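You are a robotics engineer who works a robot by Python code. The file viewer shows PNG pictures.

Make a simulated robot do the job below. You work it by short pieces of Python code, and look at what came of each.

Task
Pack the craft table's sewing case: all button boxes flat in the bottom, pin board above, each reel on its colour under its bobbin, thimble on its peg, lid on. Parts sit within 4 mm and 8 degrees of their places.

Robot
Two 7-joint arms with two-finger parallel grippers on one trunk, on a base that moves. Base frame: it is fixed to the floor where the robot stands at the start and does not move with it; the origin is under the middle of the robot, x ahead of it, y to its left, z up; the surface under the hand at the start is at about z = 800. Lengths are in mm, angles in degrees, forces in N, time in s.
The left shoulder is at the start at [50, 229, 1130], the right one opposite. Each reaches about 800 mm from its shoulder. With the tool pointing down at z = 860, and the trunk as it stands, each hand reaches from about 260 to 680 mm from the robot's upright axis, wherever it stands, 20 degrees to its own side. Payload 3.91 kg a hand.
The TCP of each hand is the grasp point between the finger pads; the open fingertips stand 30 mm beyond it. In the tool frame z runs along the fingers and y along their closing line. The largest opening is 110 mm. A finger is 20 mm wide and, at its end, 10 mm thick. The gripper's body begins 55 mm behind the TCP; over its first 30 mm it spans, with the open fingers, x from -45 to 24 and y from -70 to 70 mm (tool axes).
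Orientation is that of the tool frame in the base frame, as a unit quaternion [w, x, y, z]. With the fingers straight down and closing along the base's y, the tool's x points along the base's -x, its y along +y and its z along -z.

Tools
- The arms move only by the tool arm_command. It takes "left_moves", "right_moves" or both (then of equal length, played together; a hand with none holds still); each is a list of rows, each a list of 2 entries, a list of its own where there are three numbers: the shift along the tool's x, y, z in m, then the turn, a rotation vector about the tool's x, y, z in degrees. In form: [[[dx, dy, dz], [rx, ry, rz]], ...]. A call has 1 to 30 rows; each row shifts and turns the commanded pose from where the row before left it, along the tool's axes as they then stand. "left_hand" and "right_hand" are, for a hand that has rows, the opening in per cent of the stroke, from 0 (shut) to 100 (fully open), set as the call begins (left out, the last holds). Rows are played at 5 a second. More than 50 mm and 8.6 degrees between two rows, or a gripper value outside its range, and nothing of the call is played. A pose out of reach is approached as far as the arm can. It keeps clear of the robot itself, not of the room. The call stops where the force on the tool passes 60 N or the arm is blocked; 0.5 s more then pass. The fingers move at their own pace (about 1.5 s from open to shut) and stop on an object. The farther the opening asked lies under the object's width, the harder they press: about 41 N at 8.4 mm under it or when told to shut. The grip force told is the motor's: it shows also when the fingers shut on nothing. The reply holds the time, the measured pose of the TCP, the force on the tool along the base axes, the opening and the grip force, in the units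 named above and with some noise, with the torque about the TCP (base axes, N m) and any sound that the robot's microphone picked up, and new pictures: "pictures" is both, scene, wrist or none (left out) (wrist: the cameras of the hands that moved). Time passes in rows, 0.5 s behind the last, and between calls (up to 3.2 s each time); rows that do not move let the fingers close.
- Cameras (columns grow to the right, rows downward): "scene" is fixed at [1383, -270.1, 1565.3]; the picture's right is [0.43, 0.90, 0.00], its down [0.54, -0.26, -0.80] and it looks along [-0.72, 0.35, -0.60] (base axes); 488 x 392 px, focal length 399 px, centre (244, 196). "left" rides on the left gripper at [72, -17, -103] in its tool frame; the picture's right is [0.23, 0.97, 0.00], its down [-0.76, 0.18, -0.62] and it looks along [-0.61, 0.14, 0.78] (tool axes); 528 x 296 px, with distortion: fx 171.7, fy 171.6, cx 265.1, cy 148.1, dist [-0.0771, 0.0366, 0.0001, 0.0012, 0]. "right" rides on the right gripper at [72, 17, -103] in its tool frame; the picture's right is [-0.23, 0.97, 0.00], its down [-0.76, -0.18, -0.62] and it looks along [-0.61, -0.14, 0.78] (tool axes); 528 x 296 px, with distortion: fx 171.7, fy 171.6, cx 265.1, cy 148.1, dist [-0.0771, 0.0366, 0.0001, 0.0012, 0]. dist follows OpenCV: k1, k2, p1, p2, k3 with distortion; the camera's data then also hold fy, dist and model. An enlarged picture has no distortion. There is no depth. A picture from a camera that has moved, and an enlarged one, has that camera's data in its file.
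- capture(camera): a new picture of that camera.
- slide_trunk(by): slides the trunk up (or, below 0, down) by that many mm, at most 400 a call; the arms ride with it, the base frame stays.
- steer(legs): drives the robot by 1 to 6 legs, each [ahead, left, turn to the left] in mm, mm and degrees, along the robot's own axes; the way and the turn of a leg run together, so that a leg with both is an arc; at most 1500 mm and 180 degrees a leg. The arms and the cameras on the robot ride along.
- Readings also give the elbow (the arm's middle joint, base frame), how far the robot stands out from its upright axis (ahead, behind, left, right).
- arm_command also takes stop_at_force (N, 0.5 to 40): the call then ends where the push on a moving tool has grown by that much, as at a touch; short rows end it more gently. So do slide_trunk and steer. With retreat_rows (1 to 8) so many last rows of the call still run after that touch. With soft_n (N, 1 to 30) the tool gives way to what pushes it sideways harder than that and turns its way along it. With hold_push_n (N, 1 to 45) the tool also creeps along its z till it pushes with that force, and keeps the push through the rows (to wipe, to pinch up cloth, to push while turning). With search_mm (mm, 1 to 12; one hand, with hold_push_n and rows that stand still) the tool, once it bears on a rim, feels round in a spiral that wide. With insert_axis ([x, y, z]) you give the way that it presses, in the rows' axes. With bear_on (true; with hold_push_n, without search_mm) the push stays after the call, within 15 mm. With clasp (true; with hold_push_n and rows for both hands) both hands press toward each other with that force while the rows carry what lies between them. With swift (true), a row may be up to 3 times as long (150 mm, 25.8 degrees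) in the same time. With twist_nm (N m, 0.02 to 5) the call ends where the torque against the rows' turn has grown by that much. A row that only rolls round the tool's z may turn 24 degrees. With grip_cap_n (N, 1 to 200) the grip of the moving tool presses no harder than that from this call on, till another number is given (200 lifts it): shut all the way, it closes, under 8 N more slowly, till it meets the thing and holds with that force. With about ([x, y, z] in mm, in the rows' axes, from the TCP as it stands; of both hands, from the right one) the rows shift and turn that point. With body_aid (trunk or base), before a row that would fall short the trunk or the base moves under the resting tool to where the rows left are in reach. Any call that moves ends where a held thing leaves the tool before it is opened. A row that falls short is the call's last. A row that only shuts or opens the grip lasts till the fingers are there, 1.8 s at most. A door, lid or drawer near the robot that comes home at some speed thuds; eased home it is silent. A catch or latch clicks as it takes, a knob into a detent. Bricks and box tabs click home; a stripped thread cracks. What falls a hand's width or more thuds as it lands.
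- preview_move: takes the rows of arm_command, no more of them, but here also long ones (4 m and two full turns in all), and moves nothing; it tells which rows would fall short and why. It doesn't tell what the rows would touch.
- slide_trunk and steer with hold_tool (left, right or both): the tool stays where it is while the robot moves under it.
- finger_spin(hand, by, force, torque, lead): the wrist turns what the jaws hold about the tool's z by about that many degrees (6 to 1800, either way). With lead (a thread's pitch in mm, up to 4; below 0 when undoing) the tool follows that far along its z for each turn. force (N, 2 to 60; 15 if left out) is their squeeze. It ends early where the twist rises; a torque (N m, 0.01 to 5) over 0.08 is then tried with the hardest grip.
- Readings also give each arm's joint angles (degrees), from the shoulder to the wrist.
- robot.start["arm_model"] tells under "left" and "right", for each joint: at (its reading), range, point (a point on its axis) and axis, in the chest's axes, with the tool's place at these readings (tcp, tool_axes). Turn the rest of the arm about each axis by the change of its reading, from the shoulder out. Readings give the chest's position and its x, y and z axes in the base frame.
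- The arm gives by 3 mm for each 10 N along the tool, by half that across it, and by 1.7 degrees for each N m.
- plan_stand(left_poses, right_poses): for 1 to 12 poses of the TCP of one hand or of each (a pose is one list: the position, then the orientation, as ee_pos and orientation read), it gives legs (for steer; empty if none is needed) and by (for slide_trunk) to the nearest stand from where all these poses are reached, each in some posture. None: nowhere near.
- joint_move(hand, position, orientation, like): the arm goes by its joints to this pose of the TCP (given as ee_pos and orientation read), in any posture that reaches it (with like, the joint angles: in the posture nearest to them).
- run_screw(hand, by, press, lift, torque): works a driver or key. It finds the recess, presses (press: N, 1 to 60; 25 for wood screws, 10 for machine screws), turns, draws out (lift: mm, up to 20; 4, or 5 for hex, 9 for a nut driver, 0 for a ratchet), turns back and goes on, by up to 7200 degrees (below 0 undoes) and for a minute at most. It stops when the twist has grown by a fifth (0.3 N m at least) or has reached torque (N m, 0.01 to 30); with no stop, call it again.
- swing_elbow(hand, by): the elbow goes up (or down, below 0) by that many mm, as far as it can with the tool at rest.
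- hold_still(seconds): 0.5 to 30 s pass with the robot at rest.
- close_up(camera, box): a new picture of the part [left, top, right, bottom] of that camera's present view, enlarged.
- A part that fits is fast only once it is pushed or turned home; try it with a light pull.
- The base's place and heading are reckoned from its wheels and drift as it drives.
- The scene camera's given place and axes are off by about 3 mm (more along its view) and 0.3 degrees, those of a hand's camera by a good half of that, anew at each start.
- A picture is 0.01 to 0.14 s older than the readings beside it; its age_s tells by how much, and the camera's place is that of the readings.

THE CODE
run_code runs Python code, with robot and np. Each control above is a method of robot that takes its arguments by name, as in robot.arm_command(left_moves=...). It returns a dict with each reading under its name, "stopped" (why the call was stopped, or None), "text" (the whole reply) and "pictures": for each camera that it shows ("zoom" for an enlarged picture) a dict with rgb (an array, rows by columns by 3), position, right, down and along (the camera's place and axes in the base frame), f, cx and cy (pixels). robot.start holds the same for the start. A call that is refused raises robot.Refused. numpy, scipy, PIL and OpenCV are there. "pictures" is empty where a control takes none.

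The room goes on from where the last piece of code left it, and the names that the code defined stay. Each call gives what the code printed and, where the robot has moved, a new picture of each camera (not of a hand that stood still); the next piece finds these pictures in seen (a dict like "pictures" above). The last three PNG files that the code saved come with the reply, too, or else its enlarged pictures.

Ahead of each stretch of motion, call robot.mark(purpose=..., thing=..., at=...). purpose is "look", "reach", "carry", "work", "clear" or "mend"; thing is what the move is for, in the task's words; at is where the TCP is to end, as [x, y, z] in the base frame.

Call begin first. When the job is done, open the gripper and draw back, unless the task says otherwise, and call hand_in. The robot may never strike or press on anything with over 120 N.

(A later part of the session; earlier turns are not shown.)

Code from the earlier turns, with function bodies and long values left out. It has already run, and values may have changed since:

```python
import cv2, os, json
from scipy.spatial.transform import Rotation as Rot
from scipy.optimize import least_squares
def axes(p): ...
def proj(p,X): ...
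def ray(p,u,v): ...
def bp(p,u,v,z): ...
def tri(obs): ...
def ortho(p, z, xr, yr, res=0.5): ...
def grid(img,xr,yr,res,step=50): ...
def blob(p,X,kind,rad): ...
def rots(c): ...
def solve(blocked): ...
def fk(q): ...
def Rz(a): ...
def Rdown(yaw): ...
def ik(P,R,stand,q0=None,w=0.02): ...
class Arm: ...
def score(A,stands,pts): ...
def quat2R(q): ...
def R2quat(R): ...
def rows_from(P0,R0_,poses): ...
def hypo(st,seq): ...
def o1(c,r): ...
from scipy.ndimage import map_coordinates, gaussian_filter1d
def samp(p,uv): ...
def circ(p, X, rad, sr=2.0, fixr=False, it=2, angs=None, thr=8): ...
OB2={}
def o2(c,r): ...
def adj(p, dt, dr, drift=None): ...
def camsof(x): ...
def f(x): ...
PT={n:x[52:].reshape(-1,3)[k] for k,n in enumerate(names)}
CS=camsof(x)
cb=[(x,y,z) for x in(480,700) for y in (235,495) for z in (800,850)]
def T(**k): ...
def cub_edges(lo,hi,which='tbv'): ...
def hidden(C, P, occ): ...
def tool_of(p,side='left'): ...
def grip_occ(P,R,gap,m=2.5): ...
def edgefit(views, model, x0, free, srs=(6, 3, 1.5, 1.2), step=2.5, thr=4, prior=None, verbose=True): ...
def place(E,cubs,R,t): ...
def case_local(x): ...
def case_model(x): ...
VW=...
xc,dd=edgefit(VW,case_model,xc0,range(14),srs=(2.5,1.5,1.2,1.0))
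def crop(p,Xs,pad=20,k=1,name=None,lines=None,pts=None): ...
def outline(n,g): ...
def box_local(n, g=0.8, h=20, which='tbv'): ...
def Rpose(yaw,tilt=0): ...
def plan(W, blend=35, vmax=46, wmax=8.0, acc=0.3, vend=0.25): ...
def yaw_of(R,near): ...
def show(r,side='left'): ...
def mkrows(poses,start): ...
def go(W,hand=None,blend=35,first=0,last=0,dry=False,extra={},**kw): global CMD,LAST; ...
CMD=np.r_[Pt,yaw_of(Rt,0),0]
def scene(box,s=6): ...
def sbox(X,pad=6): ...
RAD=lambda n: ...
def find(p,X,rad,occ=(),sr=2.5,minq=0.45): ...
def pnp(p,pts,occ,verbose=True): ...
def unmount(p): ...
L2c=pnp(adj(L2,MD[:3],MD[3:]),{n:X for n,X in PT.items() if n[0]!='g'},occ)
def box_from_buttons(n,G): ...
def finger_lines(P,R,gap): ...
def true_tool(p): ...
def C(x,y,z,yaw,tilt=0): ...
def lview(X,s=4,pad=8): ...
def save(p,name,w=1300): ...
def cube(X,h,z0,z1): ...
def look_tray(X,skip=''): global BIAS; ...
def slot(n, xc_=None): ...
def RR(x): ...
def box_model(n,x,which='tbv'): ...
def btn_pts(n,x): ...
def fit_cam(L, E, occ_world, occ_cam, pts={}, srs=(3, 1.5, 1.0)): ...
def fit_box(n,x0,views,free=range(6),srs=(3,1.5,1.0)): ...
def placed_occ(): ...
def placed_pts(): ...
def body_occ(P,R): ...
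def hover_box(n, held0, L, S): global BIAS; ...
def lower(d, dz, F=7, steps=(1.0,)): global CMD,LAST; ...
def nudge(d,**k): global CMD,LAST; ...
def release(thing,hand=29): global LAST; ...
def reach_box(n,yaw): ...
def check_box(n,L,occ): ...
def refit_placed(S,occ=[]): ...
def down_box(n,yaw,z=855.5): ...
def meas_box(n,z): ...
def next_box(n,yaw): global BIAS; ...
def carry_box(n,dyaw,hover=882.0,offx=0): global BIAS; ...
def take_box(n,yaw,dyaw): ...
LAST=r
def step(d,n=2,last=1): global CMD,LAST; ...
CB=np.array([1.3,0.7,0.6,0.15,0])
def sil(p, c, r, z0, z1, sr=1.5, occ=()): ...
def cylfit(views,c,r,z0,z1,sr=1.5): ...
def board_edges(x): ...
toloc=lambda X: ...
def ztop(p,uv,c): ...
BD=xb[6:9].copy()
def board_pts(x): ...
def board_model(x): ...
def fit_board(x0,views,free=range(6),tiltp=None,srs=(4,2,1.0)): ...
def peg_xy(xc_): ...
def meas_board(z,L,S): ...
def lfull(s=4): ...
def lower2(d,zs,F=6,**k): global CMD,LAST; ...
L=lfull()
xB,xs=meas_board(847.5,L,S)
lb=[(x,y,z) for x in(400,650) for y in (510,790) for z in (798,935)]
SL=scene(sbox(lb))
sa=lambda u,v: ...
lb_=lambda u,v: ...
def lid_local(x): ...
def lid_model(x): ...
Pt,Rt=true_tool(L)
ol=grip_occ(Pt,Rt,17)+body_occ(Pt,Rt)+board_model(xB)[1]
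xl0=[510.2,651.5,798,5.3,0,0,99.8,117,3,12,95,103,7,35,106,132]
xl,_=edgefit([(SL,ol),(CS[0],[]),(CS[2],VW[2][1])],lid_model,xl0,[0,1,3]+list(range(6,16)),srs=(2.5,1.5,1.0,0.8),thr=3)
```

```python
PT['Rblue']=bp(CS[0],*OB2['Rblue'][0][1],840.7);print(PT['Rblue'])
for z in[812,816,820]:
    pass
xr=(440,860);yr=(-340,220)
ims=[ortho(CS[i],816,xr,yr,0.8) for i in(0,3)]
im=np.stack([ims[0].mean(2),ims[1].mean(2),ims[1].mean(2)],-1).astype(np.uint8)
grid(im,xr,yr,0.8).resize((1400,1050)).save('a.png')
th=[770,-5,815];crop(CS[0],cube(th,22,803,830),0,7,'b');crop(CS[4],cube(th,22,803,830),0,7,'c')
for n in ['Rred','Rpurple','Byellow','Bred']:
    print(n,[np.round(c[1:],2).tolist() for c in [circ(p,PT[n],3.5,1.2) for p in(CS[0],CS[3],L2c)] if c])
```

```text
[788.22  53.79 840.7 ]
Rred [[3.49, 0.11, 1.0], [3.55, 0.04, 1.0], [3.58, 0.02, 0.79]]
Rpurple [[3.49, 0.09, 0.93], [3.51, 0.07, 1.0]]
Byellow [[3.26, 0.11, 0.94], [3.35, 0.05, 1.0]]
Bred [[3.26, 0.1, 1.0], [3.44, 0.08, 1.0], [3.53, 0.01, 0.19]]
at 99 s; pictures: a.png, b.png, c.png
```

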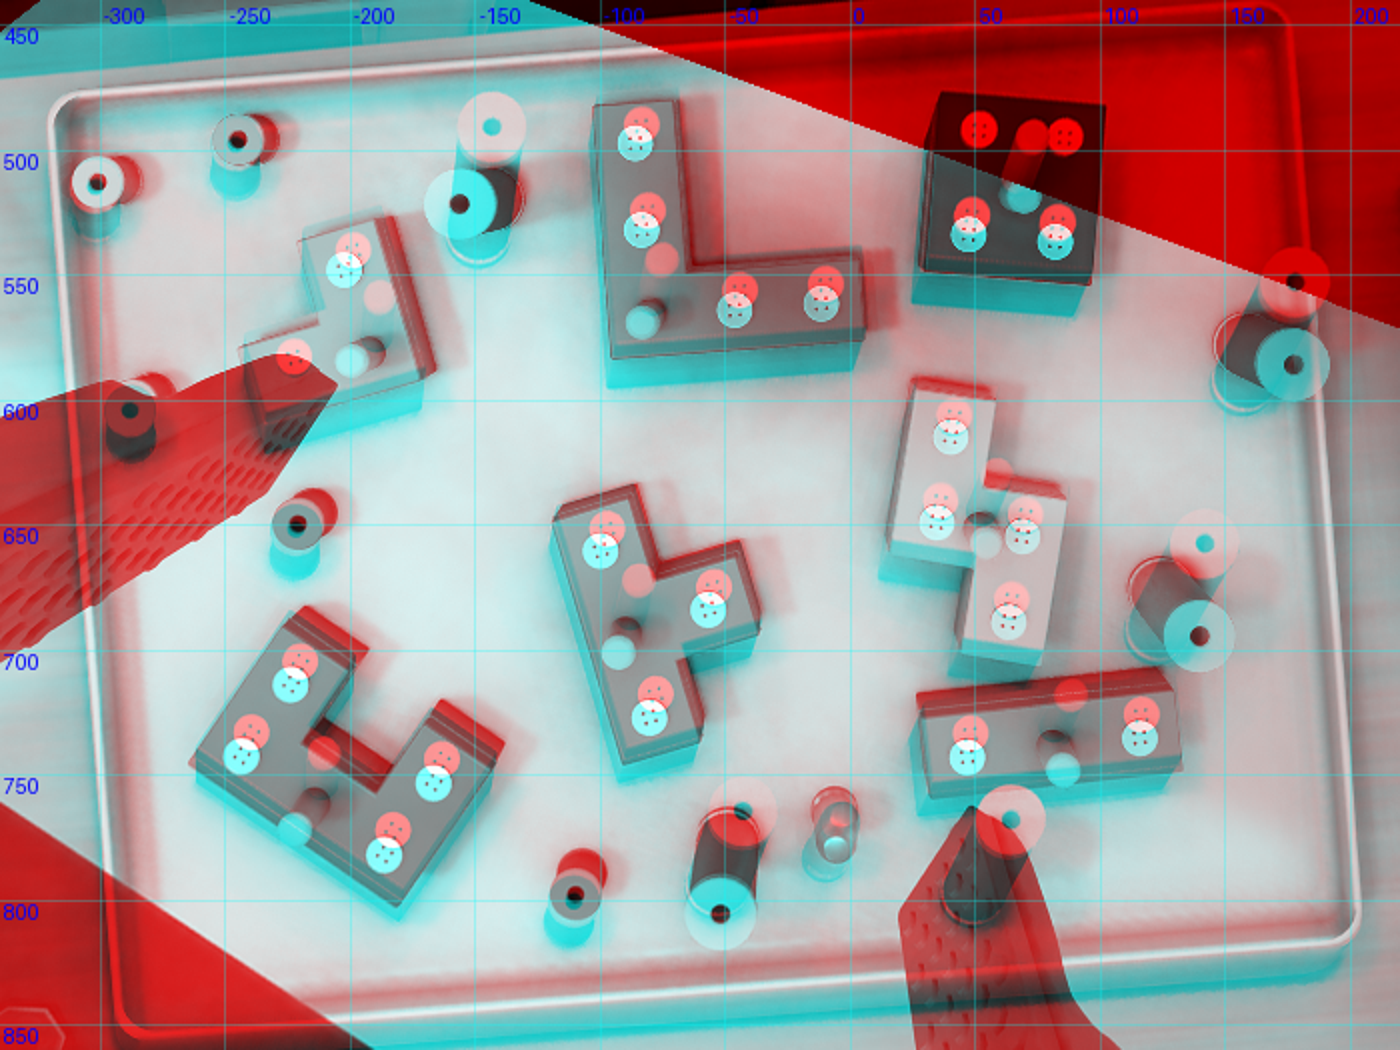

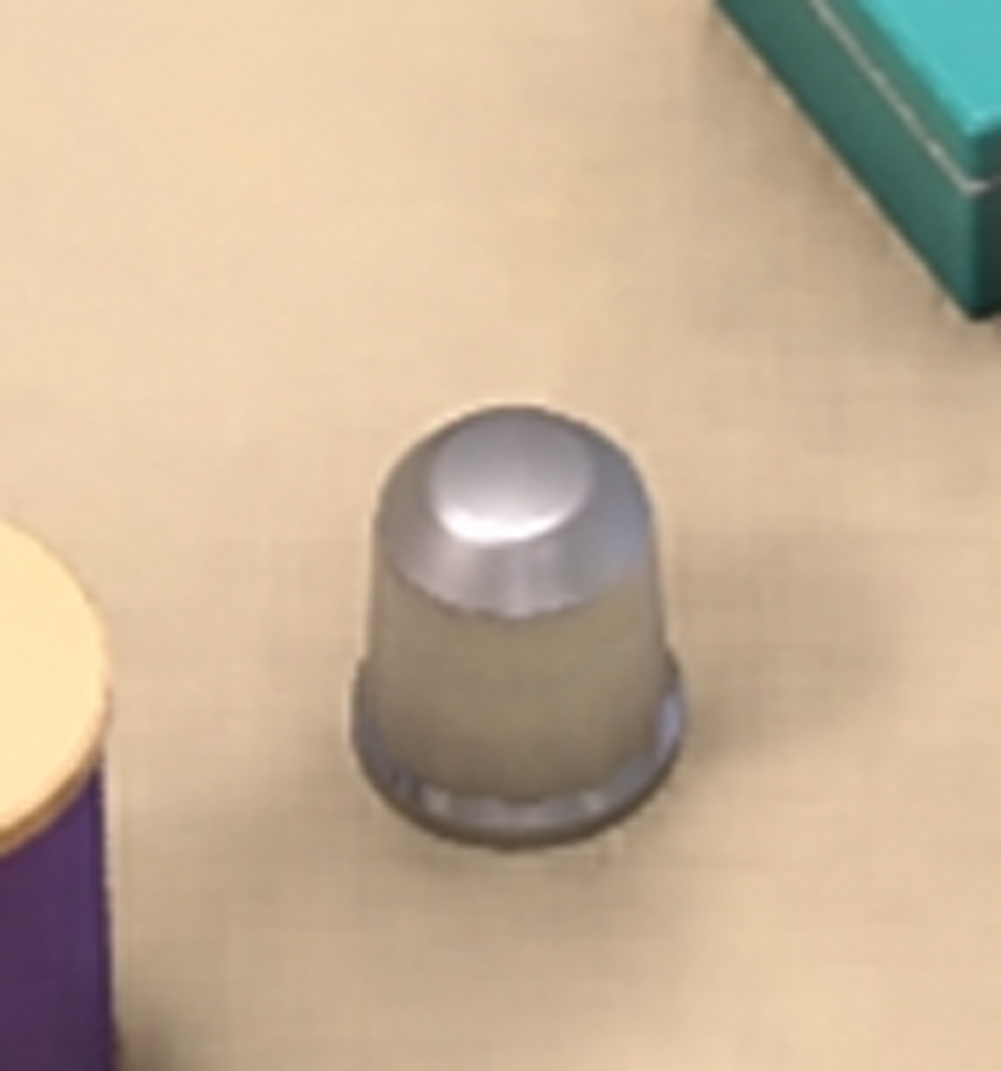

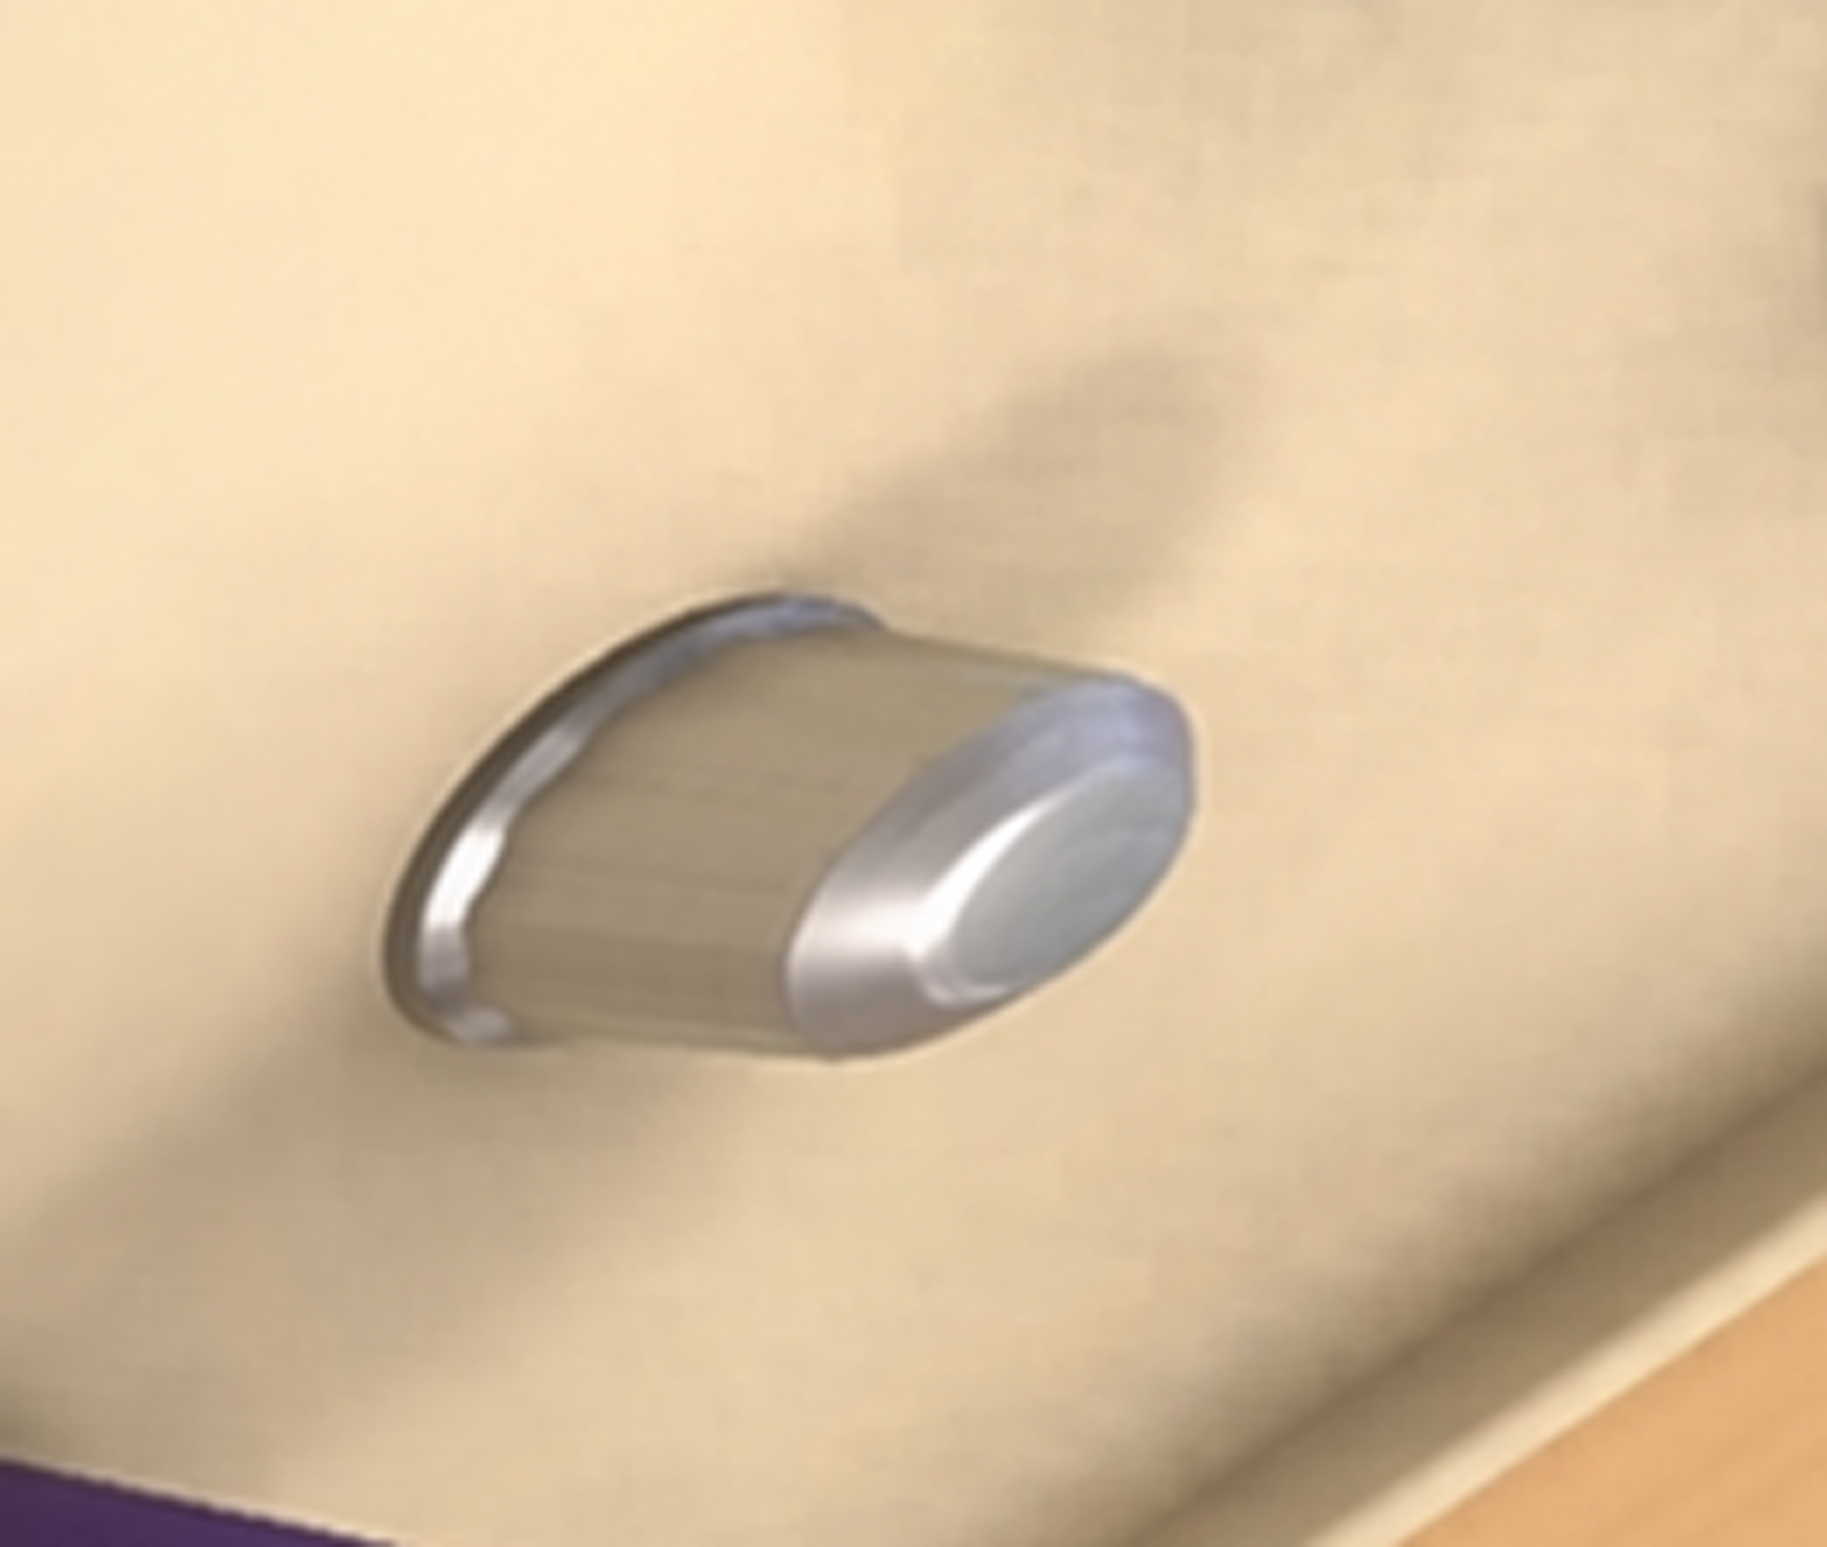

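```python
def ptfit(views,model,visf,x0,free,srs=(2.5,1.2,0.7,0.6),thr=4,prior=None):
    x=np.array(x0,float);free=np.array(free)
    for sr in srs:
        P,D=model(x);data=[]
        for p,oc in views:
            dep=(P-p['position'])@np.array(p['along']);k=np.where(visf(p,x)&~hidden(p['position'],P,oc))[0]
            uv=proj(p,P[k]);tg=proj(p,P[k]+D[k]*.1)-uv;mmpx=dep[k]/p['f'];tg/=np.linalg.norm(tg,axis=1)[:,None];nr=np.stack([-tg[:,1],tg[:,0]],1)
            s=np.linspace(-1,1,61);off=(max(sr,2.2*mmpx.mean() if len(k) else 0)/mmpx)[:,None]*s[None]
            v=np.mean([samp(p,uv[:,None]+nr[:,None]*off[...,None]+tg[:,None]*a) for a in(-1,0,1)],0);stp=off[:,1]-off[:,0]
            g=np.linalg.norm(gaussian_filter1d(v,2.5,axis=1,order=1,mode='nearest'),axis=2)/stp[:,None]
            j=np.clip((g*np.exp(-s**2)[None]).argmax(1),1,59);a=np.arange(len(k))
            for _ in range(8): j=np.clip(j+(g[a,j+1]>g[a,j]).astype(int)-(g[a,j-1]>g[a,j]).astype(int),1,59)
            ok=(j>2)&(j<58)&(g[a,j]>thr)&(v.sum(2).min(1)>0)
            data.append((p,k[ok],(uv+nr*off[a,j][:,None])[ok],nr[ok],mmpx[ok],np.minimum(1,g[a,j][ok]/20)**.5))
        def f(y,raw=False):
            xx=x.copy();xx[free]=y;P=model(xx)[0]
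            rs=[((proj(p,P[k])-q)*n).sum(1)*m*(1 if raw else w) for p,k,q,n,m,w in data]
            return rs if raw else np.concatenate(rs+([prior(xx)] if prior else []))
        x[free]=least_squares(f,x[free],loss='cauchy',f_scale=max(0.1,sr/8)).x
    rs=f(x[free],True)
    return x,([len(r) for r in rs],[round(float(np.median(np.abs(r))),2) if len(r) else None for r in rs])
AN=np.radians(np.arange(0,360,5.));CU=np.stack([np.cos(AN),np.sin(AN),0*AN],1);CT=np.stack([-np.sin(AN),np.cos(AN),0*AN],1)
DIM={'R':(13.55,37.0),'B':(10.5,10.5)}
def spool(x):
    # x: top centre, two tilts, radius, height
    R=Rot.from_rotvec([x[3],x[4],0],degrees=True).as_matrix()
    P=np.concatenate([CU*x[5],CU[::2]*3.52,CU*x[5]-[0,0,x[6]]]);D=np.concatenate([CT,CT[::2],CT]);return P@R.T+x[:3],D@R.T
def spool_vis(p,x):
    d=p['position']-x[:3];d[2]=0;D=np.linalg.norm(d);c=CU@(d/D)
    return np.r_[c<0.35,np.ones(len(AN)//2,bool),c>x[5]/D+0.1]
def fit_spool(n,X,views,free=(0,1,2,3,4),zs=0.3,srs=(2.5,1.2,0.7,0.6)):
    x0=np.r_[X[:3],0,0,DIM[n[0]]]
    x,q=ptfit(views,spool,spool_vis,x0,list(free),srs=srs,prior=lambda x:np.r_[(x[2]-x0[2])*zs,x[3:5]*0.15,(x[5:]-x0[5:])*0.1])
    return x,q
def sp_bottom(x): return x[:3]+Rot.from_rotvec([x[3],x[4],0],degrees=True).as_matrix()@[0,0,-x[6]]
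def sp_lines(x): P=spool(x)[0];n=len(AN);return [P[:n],P[n:n+n//2],P[n+n//2:]]
NAME=lambda n:n[1:]+{'R':' reel','B':' bobbin'}[n[0]]
def reach_small(n,yaw,zg,zh,up=955,over=None,hand=None,off=(0,0)):
    X=PT[n];robot.mark(purpose='reach',thing=NAME(n),at=[X[0],X[1],zg]);over=up if over is None else over
    return go([np.r_[CMD[:2],up,CMD[3:]],C(X[0]+off[0],X[1]+off[1],over,yaw),C(X[0]+off[0],X[1]+off[1],zh,yaw)],blend=[(min(25,up-CMD[2]),60),(60,min(50,over-zh))],hand=hand,last=1)
def look_small(n):
    # where the part stands (scene camera) and where it is from the hand (hand camera)
    X=PT[n];L=lview(cube(X,45,803,X[2]),6);Pt,Rt=true_tool(L);og=grip_occ(Pt,Rt,LAST['left_finger_gap'],1.5)
    S=scene(sbox(cube(X,35,803,870)))
    xs,qs=fit_spool(n,X,[(S,og+body_occ(Pt,Rt))],free=(0,1),srs=(4,2,1,0.6))
    xl,ql=fit_spool(n,xs,[(L,og)],free=(0,1,2),zs=0.1,srs=(4,2,1,0.6))
    d=xl[:3]-xs[:3];Pt=Pt-d;print(n,'moved',xs[:2]-X[:2],qs,ql,'tool',Pt,'bias',Pt-CMD[:3],'part in tool',Rt.T@(xs[:3]-Pt))
    a,_=crop(L,cube(X,30,803,X[2]),0,None,lines=sp_lines(xl));b,_=crop(S,cube(X,30,803,X[2]+20),0,None,lines=sp_lines(xs));side(a,b,name='v')
    return xs,Pt,Rt
def side(*ims,name='v',H=480):
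    save(np.concatenate([cv2.resize(i,(int(i.shape[1]*H/i.shape[0]),H),interpolation=cv2.INTER_AREA) for i in ims],1),name,1400)
BIAS=np.array([1.3,-0.3,2.0,0,0])
release('pin board',hand=40)
BIAS=np.array([2.9,-0.5,1.3,0.05,0])
reach_small('Rblue',85,848,880,up=962,over=940)
xs_,Pt,Rt=look_small('Rblue')
S=scene(sbox(cb+cube([582,359],115,860,910)));xB=fit_board(xB,[(S,[])]);print(xB,xc[:3]);save(S,'s')
```

```text
released, gap 44.5 [-0.5, -0.7, -0.5] None
15 rows
t 103.9 stopped None pos [788.0, 52.7, 881.7] yaw 84.89 F [0.1, 1.2, -0.7] gap 44.5 grip 0.1 q [ 78.  60. -82.  70. -95.  85. -52.] chest z 1131.7
   >> left joints allow a turn about the tool's z of: [120.0, -220.0]
Rblue moved [-1.32  0.75] ([44], [0.06]) ([107], [0.08]) tool [788.46  49.85 886.41] bias [ 3.14 -4.45  7.71] part in tool [-4.5   1.95 45.72]
  n [311] med|r| [0.04]
   board [582.12 358.29 848.96   5.24   0.05  -0.03] ['Dgreen', 'Dred', 'Dpurple', 'Dyellow', 'Dblue', 'H1', 'H2'] err 0.16
[582.12 358.29 848.96   5.24   0.05  -0.03] [582.67 359.07   5.25]
at 104 s; pictures: scene, left, v.png, s.png
```

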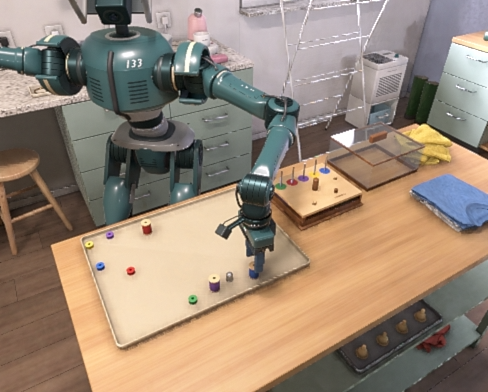

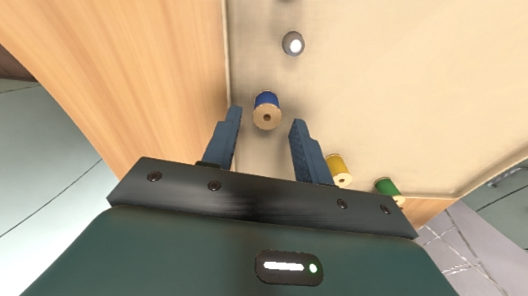

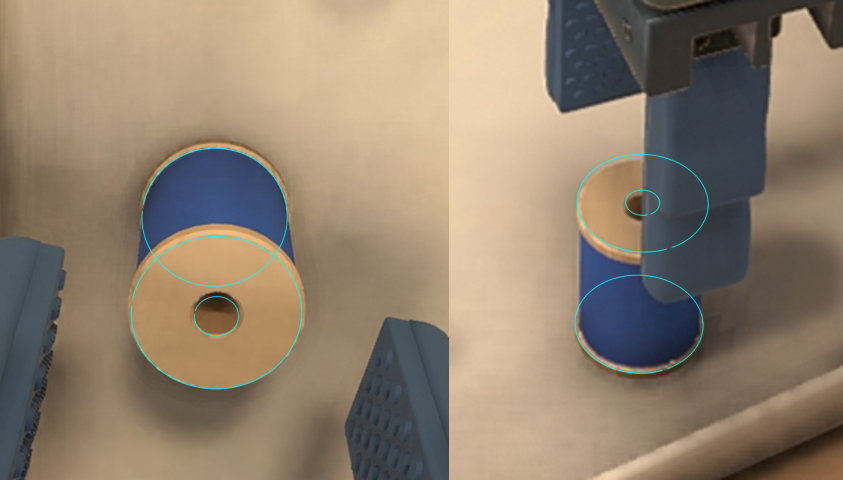

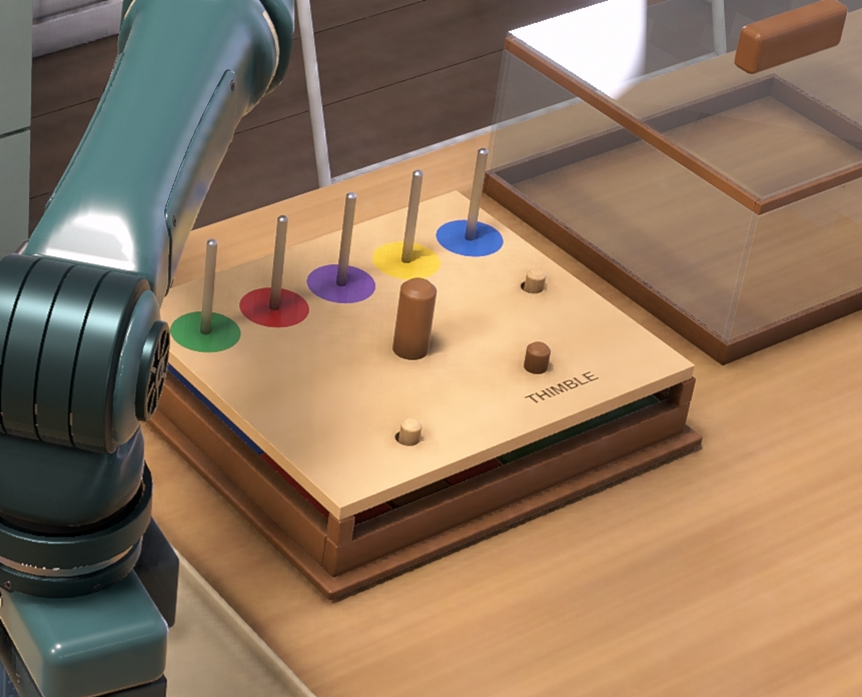

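```python
def top_vis(p,x):
    v=spool_vis(p,x);v[-len(AN):]=False;return v
def fit_top(n,X,views,free=(0,1,2),zs=0.3,srs=(3,1.5,0.8,0.6)):
    x0=np.r_[X[:3],0,0,DIM[n[0]]]
    return ptfit(views,spool,top_vis,x0,list(free),srs=srs,prior=lambda x:np.r_[(x[2]-x0[2])*zs,x[3:5]*0.15,(x[5:]-x0[5:])*0.1])
def look_small(n):
    X=PT[n];L=lview(cube(X,45,803,X[2]),6);Pt,Rt=true_tool(L);og=grip_occ(Pt,Rt,LAST['left_finger_gap'],1.5)
    S=scene(sbox(cube(X,35,803,870)))
    xs,qs=fit_top(n,X,[(S,og+body_occ(Pt,Rt))],free=(0,1),srs=(2,1,0.6))
    xl,ql=fit_top(n,X,[(L,og)],free=(0,1),srs=(4,2,1,0.6))
    d=xl[:3]-X[:3];Pt=Pt-d;print(n,'scene: moved',xs[:2]-X[:2],qs,'hand: off',d,ql,'tool',Pt,'bias',Pt-CMD[:3],'part in tool',Rt.T@(X-Pt))
    a,_=crop(L,cube(X,30,803,X[2]),0,None,lines=sp_lines(xl));b,_=crop(S,cube(X,30,803,X[2]+20),0,None,lines=sp_lines(xs));side(a,b,name='v')
    return xl,Pt,Rt,L,og
DIM={'R':(13.55,37.8),'B':(10.5,11.3)}
xl_,Pt,Rt,L,og=look_small('Rblue')
print(ptfit([(L,og)],spool,top_vis,xl_,[0,1,5],srs=(0.8,0.6)));print(ptfit([(L,og)],spool,spool_vis,xl_,[6],srs=(0.8,0.6)))
```

```text
Rblue scene: moved [ 0.53 -0.19] ([13], [0.08]) hand: off [-2.36  1.45  0.  ] ([80], [0.05]) tool [789.27  52.54 880.97] bias [ 3.95 -1.75  2.27] part in tool [-1.12  1.13 40.27]
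(array([785.86,  55.24, 840.7 ,   0.  ,   0.  ,  13.56,  37.8 ]), ([80], [0.06]))
(array([785.86,  55.25, 840.7 ,   0.  ,   0.  ,  13.55,  35.35]), ([109], [0.04]))
at 104 s; pictures: v.png
```

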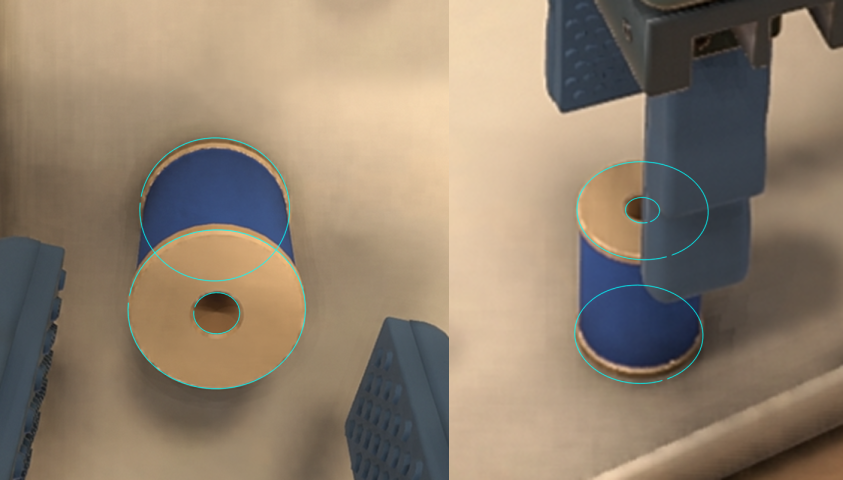

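```python
PINTOP=904.6;HELD={}
def down_small(n,yaw,zg,off=(0,0)):
    X=PT[n];robot.mark(purpose='reach',thing=NAME(n),at=[X[0],X[1],zg])
    go([C(X[0]+off[0],X[1]+off[1],zg,yaw)],vmax=16,acc=0.5)
    xl,Pt,Rt,L,og=look_small(n);o=Rt.T@(X-Pt)
    assert abs(o[1])<2.5 and abs(o[0])<5
    HELD.update(n=n,o=o);return o
def carry_small(n,yaw,gap=4.5,up=978,**k):
    global BIAS
    pin=board_pts(xB)['D'+n[1:]];o=HELD['o'].copy();o[1]=0;H=DIM[n[0]][1]
    T=np.r_[pin[:2],PINTOP+gap+H]-Rdown(yaw)@o;zend=(849 if n[0]=='R' else 849+37.8)+H+o[2]
    robot.mark(purpose='carry',thing=NAME(n),at=[T[0],T[1],zend]);BIAS=CB.copy();PT.pop(n,None);up=max(up,T[2]+22)
    go([np.r_[CMD[:2],up,CMD[3:]],C(T[0],T[1],up,yaw),C(*T,yaw)],hand=0,first=1,last=3,blend=[(70,70),(55,18)],**k)
    return meas_small(n)
ONPIN={}
def pin_occ():
    oc=[]
    for k,X in board_pts(xB).items():
        if k[0]=='D':
            oc.append((np.eye(3),X,(-3.5,-3.5,-1),(3.5,3.5,56)))
            if 'R'+k[1:] in ONPIN: oc.append((np.eye(3),X,(-14,-14,-1),(14,14,38)))
            if 'B'+k[1:] in ONPIN: oc.append((np.eye(3),X,(-11,-11,37),(11,11,50)))
        else: oc.append((np.eye(3),X,(-3,-3,1),(3,3,10)))
    return oc
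def cam_on_board(L,og):
    # the hand camera's pose from the board's edges and marks
    Pt,Rt=true_tool(L);x0=xB.copy();oc=[o for o in pin_occ() if o[3][0]>10]
    x=fit_board(x0,[(L,og+oc)],tiltp=xB[4:6],srs=(3.5,1.5,1.0))
    R=RR(xB)@RR(x).T;q=dict(L);q['position']=R@(L['position']-x[:3])+xB[:3];q['right'],q['down'],q['along']=(R@axes(L).T).T
    return q
def meas_small(n,show_=True):
    global BIAS,xB
    L=lfull(5);Pt,Rt=true_tool(L);gap=LAST['left_finger_gap'];o=HELD['o'].copy();o[1]=0;X=Pt+Rt@o;r_,H=DIM[n[0]]
    og=grip_occ(Pt,Rt,gap,1.0);oh=[(Rt,X,(-r_-2,-r_-2,-2),(r_+2,r_+2,H+2))]
    S=scene(sbox(cb+cube([582,359],115,860,950)));osn=og+body_occ(Pt,Rt)
    x_=fit_board(xB,[(S,osn+oh+[o_ for o_ in pin_occ() if o_[3][0]>10])],free=[0,1,3],srs=(2,1.0));print('   board shift',x_[[0,1,3]]-xB[[0,1,3]])
    if np.abs(x_[:2]-xB[:2]).max()>0.2: xB=x_
    Lc=cam_on_board(L,og+oh);Pt,Rt=true_tool(Lc);BIAS=np.r_[Pt-CMD[:3],yaw_of(Rt,CMD[3])-CMD[3],0];X=Pt+Rt@o;og=grip_occ(Pt,Rt,gap,0.3)
    xl,ql=fit_top(n,X,[(Lc,og)],free=(0,1))
    x2,q2=fit_top(n,xl,[(Lc,og),(S,grip_occ(Pt,Rt,gap,1.0)+body_occ(Pt,Rt))],free=(0,1,2),zs=0.3,srs=(1.2,0.7,0.6))
    xt=x2.copy()
    if n[0]=='R':
        xt[6]=35.35;xt,qt=ptfit([(Lc,og)],spool,spool_vis,xt,[0,1,3,4],srs=(0.7,0.6),prior=lambda x:x[3:5]*0.1);xt[6]=H
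    pin=board_pts(xB)['D'+n[1:]]
    print('   tool',Pt,'bias',BIAS,'tilt',Rt[:2,2]*57.3);print('   top L',xl[:3],ql,'both',x2[:3],q2,'tilt',xt[3:5]);print('   pin-top',pin[:2]-x2[:2],'pin-bottom',pin[:2]-sp_bottom(xt)[:2],'bottom z',(x2[2]-H).round(2))
    if show_:
        pl=[[pin,pin+[0,0,55.3]]]
        a,_=crop(Lc,cube(pin,24,849,X[2]),0,None,lines=sp_lines(xt)+pl);b,_=crop(S,cube(pin,32,849,X[2]+10),0,None,lines=sp_lines(xt)+pl);side(a,b,name='v',H=640)
    return xt,pin
BIAS=np.array([3.6,-1.3,2.0,0,0]);CB=np.array([1.5,0.6,1.5,0.05,0])
down_small('Rblue',85,848)
xt,pin=carry_small('Rblue',95)
```

```text
4 rows
t 105.0 stopped None pos [787.5, 53.9, 847.7] yaw 84.89 F [-0.2, -0.4, 0.1] gap 44.5 grip 0.0 q [ 74.  60. -83.  68. -95.  81. -53.] chest z 1131.7
   >> left joints allow a turn about the tool's z of: [120.0, -220.0]
Rblue scene: moved [0. 0.] ([0], [None]) hand: off [-1.03  1.47  0.  ] ([80], [0.05]) tool [788.42  53.67 847.63] bias [ 3.8  -1.42  1.63] part in tool [-0.1   0.21  6.93]
20 rows
t 109.6 stopped None pos [520.4, 437.9, 954.2] yaw 94.94 F [0.6, -0.3, 0.8] gap 25.4 grip 40.9 q [ 91. 137. -87. 105. -90.  94. -84.] chest z 1125.8
   >> left joints allow a turn about the tool's z of: [80.0, -250.0]
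  n [317] med|r| [0.05]
   board [582.2  358.27 848.96   5.24   0.05  -0.03] ['Dgreen', 'Dred', 'Dpurple', 'Dyellow', 'Dblue', 'H1', 'H2'] err 0.21
   board shift [ 0.08 -0.02 -0.  ]
  n [127] med|r| [0.03]
   board [581.36 357.13 850.35   5.12   0.05  -0.03] ['Dpurple', 'Dyellow', 'Dblue', 'H2'] err 0.13
   tool [521.31 438.77 953.94] bias [ 0.52  0.01  1.62 -0.02  0.  ] tilt [-0.06  0.09]
   top L [520.84 438.73 947.02] ([61], [0.06]) both [520.93 438.51 947.4 ] ([61, 11], [0.09, 0.11]) tilt [-1.13 -0.38]
   pin-top [1.35 0.95] pin-bottom [1.12 1.65] bottom z 909.6
at 110 s; pictures: scene, left, v.png
```

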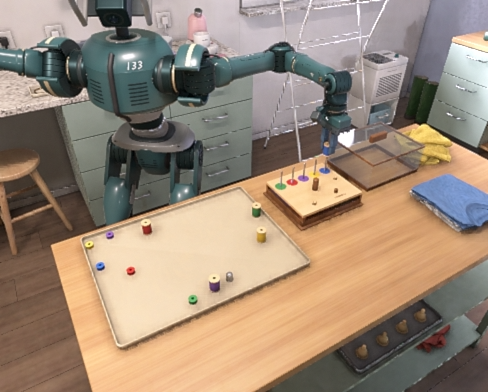

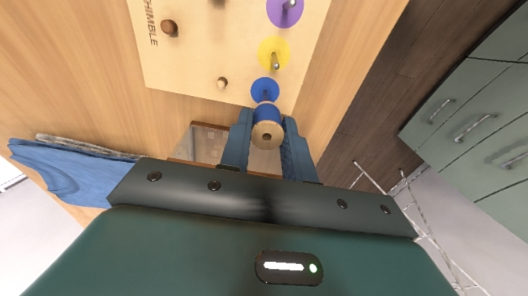

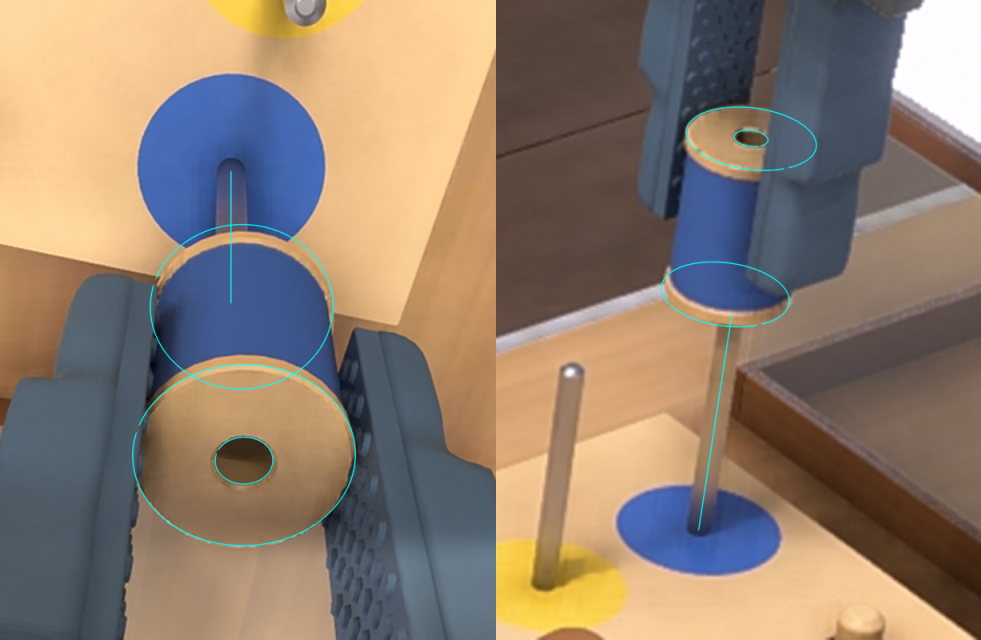

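```python
def meas_small(n,show_=True):
    global BIAS,xB
    L=lfull(5);Pt,Rt=true_tool(L);gap=LAST['left_finger_gap'];o=HELD['o'].copy();o[1]=0;X=Pt+Rt@o;r_,H=DIM[n[0]]
    og=grip_occ(Pt,Rt,gap,1.0);oh=[(Rt,X,(-r_-2,-r_-2,-2),(r_+2,r_+2,H+2))]
    S=scene(sbox(cb+cube([582,359],115,860,950)));osn=og+body_occ(Pt,Rt)
    x_=fit_board(xB,[(S,osn+oh+[o_ for o_ in pin_occ() if o_[3][0]>10])],free=[0,1,3],srs=(2,1.0));print('   board shift',x_[[0,1,3]]-xB[[0,1,3]])
    if np.abs(x_[:2]-xB[:2]).max()>0.2: xB=x_
    Lc=cam_on_board(L,og+oh);Pt,Rt=true_tool(Lc);BIAS=np.r_[Pt-CMD[:3],yaw_of(Rt,CMD[3])-CMD[3],0];X=Pt+Rt@o;og=grip_occ(Pt,Rt,gap,0.3)
    xl,ql=fit_top(n,X,[(Lc,og)],free=(0,1))
    x2,q2=fit_top(n,xl,[(Lc,og),(S,grip_occ(Pt,Rt,gap,0.0)+body_occ(Pt,Rt))],free=(0,1,2),zs=0.3,srs=(1.2,0.7,0.6))
    pin=board_pts(xB)['D'+n[1:]];xt=(xl+x2)/2
    print('   tool',Pt,'bias',BIAS,'tilt',Rt[:2,2]*57.3,'in tool',Rt.T@(xl[:3]-Pt));print('   top L',xl[:3],ql,'both',x2[:3],q2);print('   pin-part',pin[:2]-xt[:2],'bottom z',(xt[2]-H).round(2))
    if show_:
        pl=[[pin,pin+[0,0,55.3]]]
        a,_=crop(Lc,cube(pin,24,849,X[2]),0,None,lines=sp_lines(xt)+pl);b,_=crop(S,cube(pin,32,849,X[2]+10),0,None,lines=sp_lines(xt)+pl);side(a,b,name='v',H=560)
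    return xt,pin
step([1.0,0.9,-3.2,0,0])
xt,pin=meas_small('Rblue')
```

```text
t 110.4 stopped None pos [522.3, 437.6, 951.1] yaw 94.94 F [-0.9, 0.3, -0.3] gap 25.4 grip 41.5 q [ 91. 136. -87. 104. -90.  93. -84.] chest z 1125.8
   >> left joints allow a turn about the tool's z of: [80.0, -250.0]
[90.9, 136.5, -87.4, 104.0, -89.9, 93.4, -83.9]
  n [317] med|r| [0.05]
   board [582.2  358.27 848.96   5.24   0.05  -0.03] ['Dgreen', 'Dred', 'Dpurple', 'Dyellow', 'Dblue', 'H1', 'H2'] err 0.14
   board shift [ 0.08 -0.02 -0.  ]
  n [127] med|r| [0.04]
   board [581.12 355.85 849.99   5.08   0.05  -0.03] ['Dpurple', 'Dyellow', 'Dblue', 'H2'] err 0.11
   tool [523.32 440.57 950.12] bias [ 1.53  0.91  1.   -0.02  0.  ] tilt [-0.12  0.  ] in tool [0.01 0.46 6.93]
   top L [522.85 440.51 943.2 ] ([61], [0.08]) both [522.97 440.17 943.76] ([62, 11], [0.09, 0.04])
   pin-part [-0.63 -0.89] bottom z 905.68
at 110 s; pictures: scene, left, v.png
```

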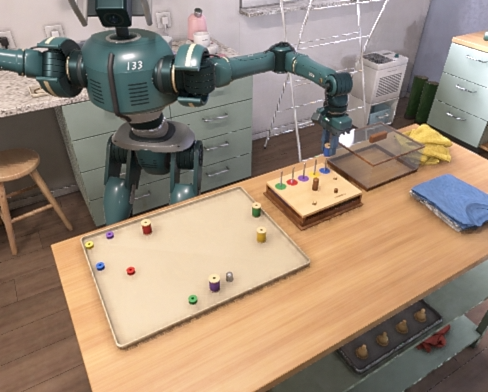

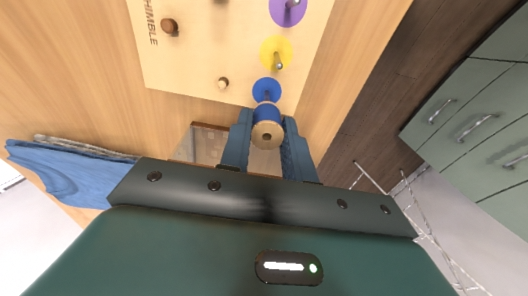

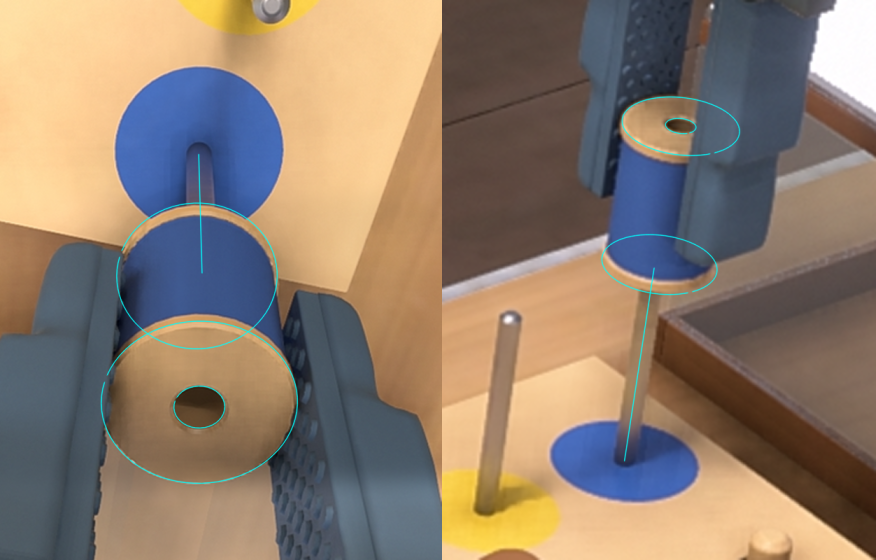

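```python
def zs_for(dz,slow,s1=1.2):
    n1=int(np.ceil(slow/s1));z=list(slow*np.arange(1,n1+1)/n1);rest=dz-slow-3.0
    if rest>0: n=int(np.ceil(rest/5));z+=list(slow+rest*np.arange(1,n+1)/n)
    return [a for a in z if a<dz-1.2]+[dz-1.0,dz]
r=lower2([-0.25,-0.45,0],zs_for(905.6-849+0.9,3.6),F=5)
S=scene(sbox(cube(pin,50,840,930)));save(S,'s')
```

```text
t 114.0 stopped None pos [522.2, 437.9, 894.6] yaw 94.94 F [0.2, 1.2, -0.1] gap 25.4 grip 41.0 q [ 94. 136. -99. 104. -94.  85. -84.] chest z 1128.8
   >> left joints allow a turn about the tool's z of: [80.0, -260.0]
at 114 s; pictures: scene, left, s.png
```

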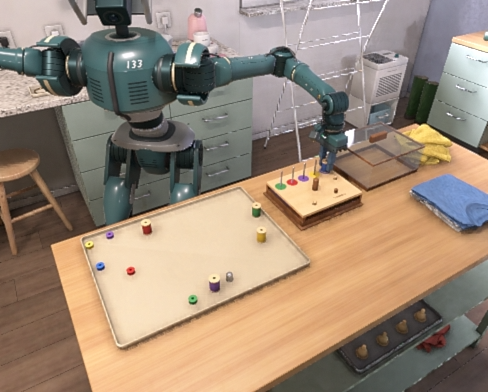

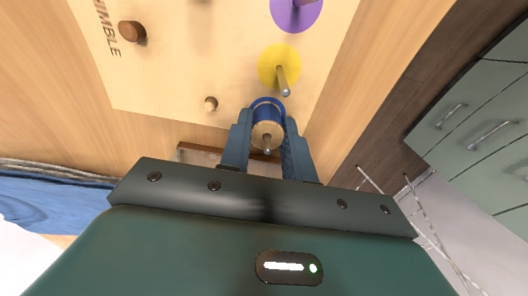

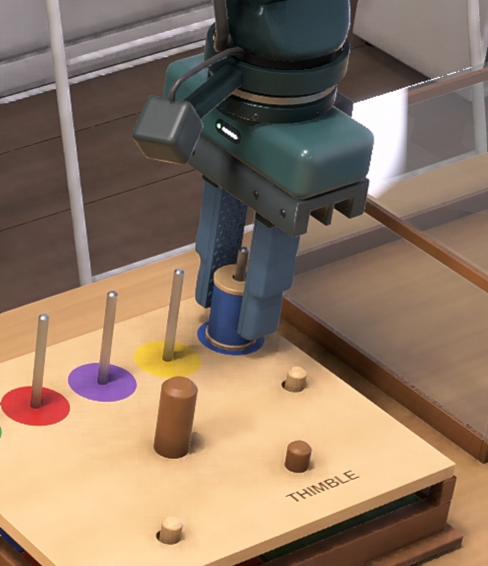

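```python
xt,pin=meas_small('Rblue')
```

```text
n [291] med|r| [0.04]
   board [582.4  358.22 848.96   5.19   0.05  -0.03] ['Dgreen', 'Dred', 'Dpurple', 'Dyellow', 'H1', 'H2'] err 0.25
   board shift [ 0.27 -0.07 -0.05]
  n [114] med|r| [0.03]
   board [581.65 357.05 848.79   5.05   0.05  -0.06] ['Dpurple', 'Dyellow', 'H2'] err 0.13
   tool [523.43 439.31 893.49] bias [ 1.9   0.11  1.86 -0.06  0.  ] tilt [-0.1   0.05] in tool [-0.08  0.39  6.93]
   top L [523.03 439.36 886.56] ([54], [0.1]) both [523.25 438.54 887.68] ([55, 0], [0.07, None])
   pin-part [-0.52  0.48] bottom z 849.32
at 114 s; pictures: v.png
```

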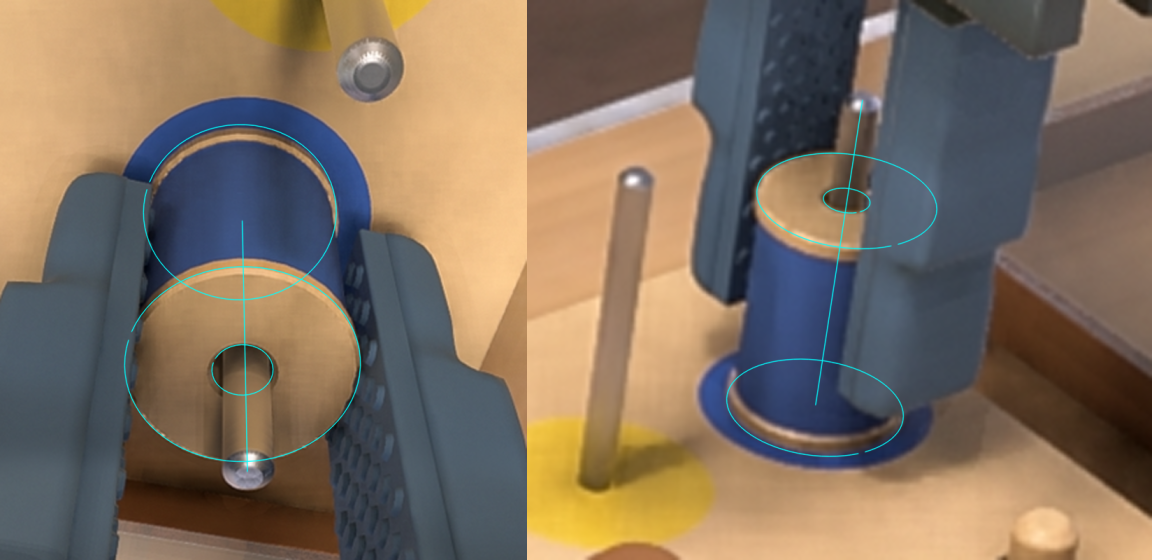

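```python
def check_on(n):
    pin=board_pts(xB)['D'+n[1:]];z=849+37.8+(11.3 if n[0]=='B' else 0);X=np.r_[pin[:2],z]
    S=scene(sbox(cb+cube([582,359],115,860,910)));oc=[(np.eye(3),X,(-3.5,-3.5,-1),(3.5,3.5,905-z))]
    x,q=fit_top(n,X,[(S,oc)],free=(0,1),srs=(2,1,0.6));print(n,'on pin: off',x[:2]-pin[:2],q);ONPIN[n]=x
    crop(S,cube([582,359],118,800,905),0,1.3,'s',lines=sp_lines(x)[:1]);return S
release('blue reel',hand=40)
BIAS=np.array([2.9,-0.9,1.6,0,0])
reach_small('Ryellow',90,848,880,up=970,over=945)
xl_,Pt,Rt,L,og=look_small('Ryellow');S=check_on('Rblue')
```

```text
released, gap 44.3 [-0.2, -0.4, -0.8] None
14 rows
t 117.8 stopped None pos [680.0, 128.8, 882.3] yaw 90.32 F [-0.3, 0.7, 0.4] gap 44.3 grip 0.1 q [ 78.  85. -88. 103. -93.  81. -38.] chest z 1128.5
   >> left joints allow a turn about the tool's z of: [130.0, -210.0]
Ryellow scene: moved [-0.07  0.05] ([39], [0.09]) hand: off [-1.28 -0.14  0.  ] ([80], [0.04]) tool [681.6  128.81 882.18] bias [ 3.01 -0.82  3.78] part in tool [ 0.12  0.34 41.51]
Rblue on pin: off [ 0.13 -0.18] ([46], [0.08])
at 118 s; pictures: scene, left, v.png, s.png
```

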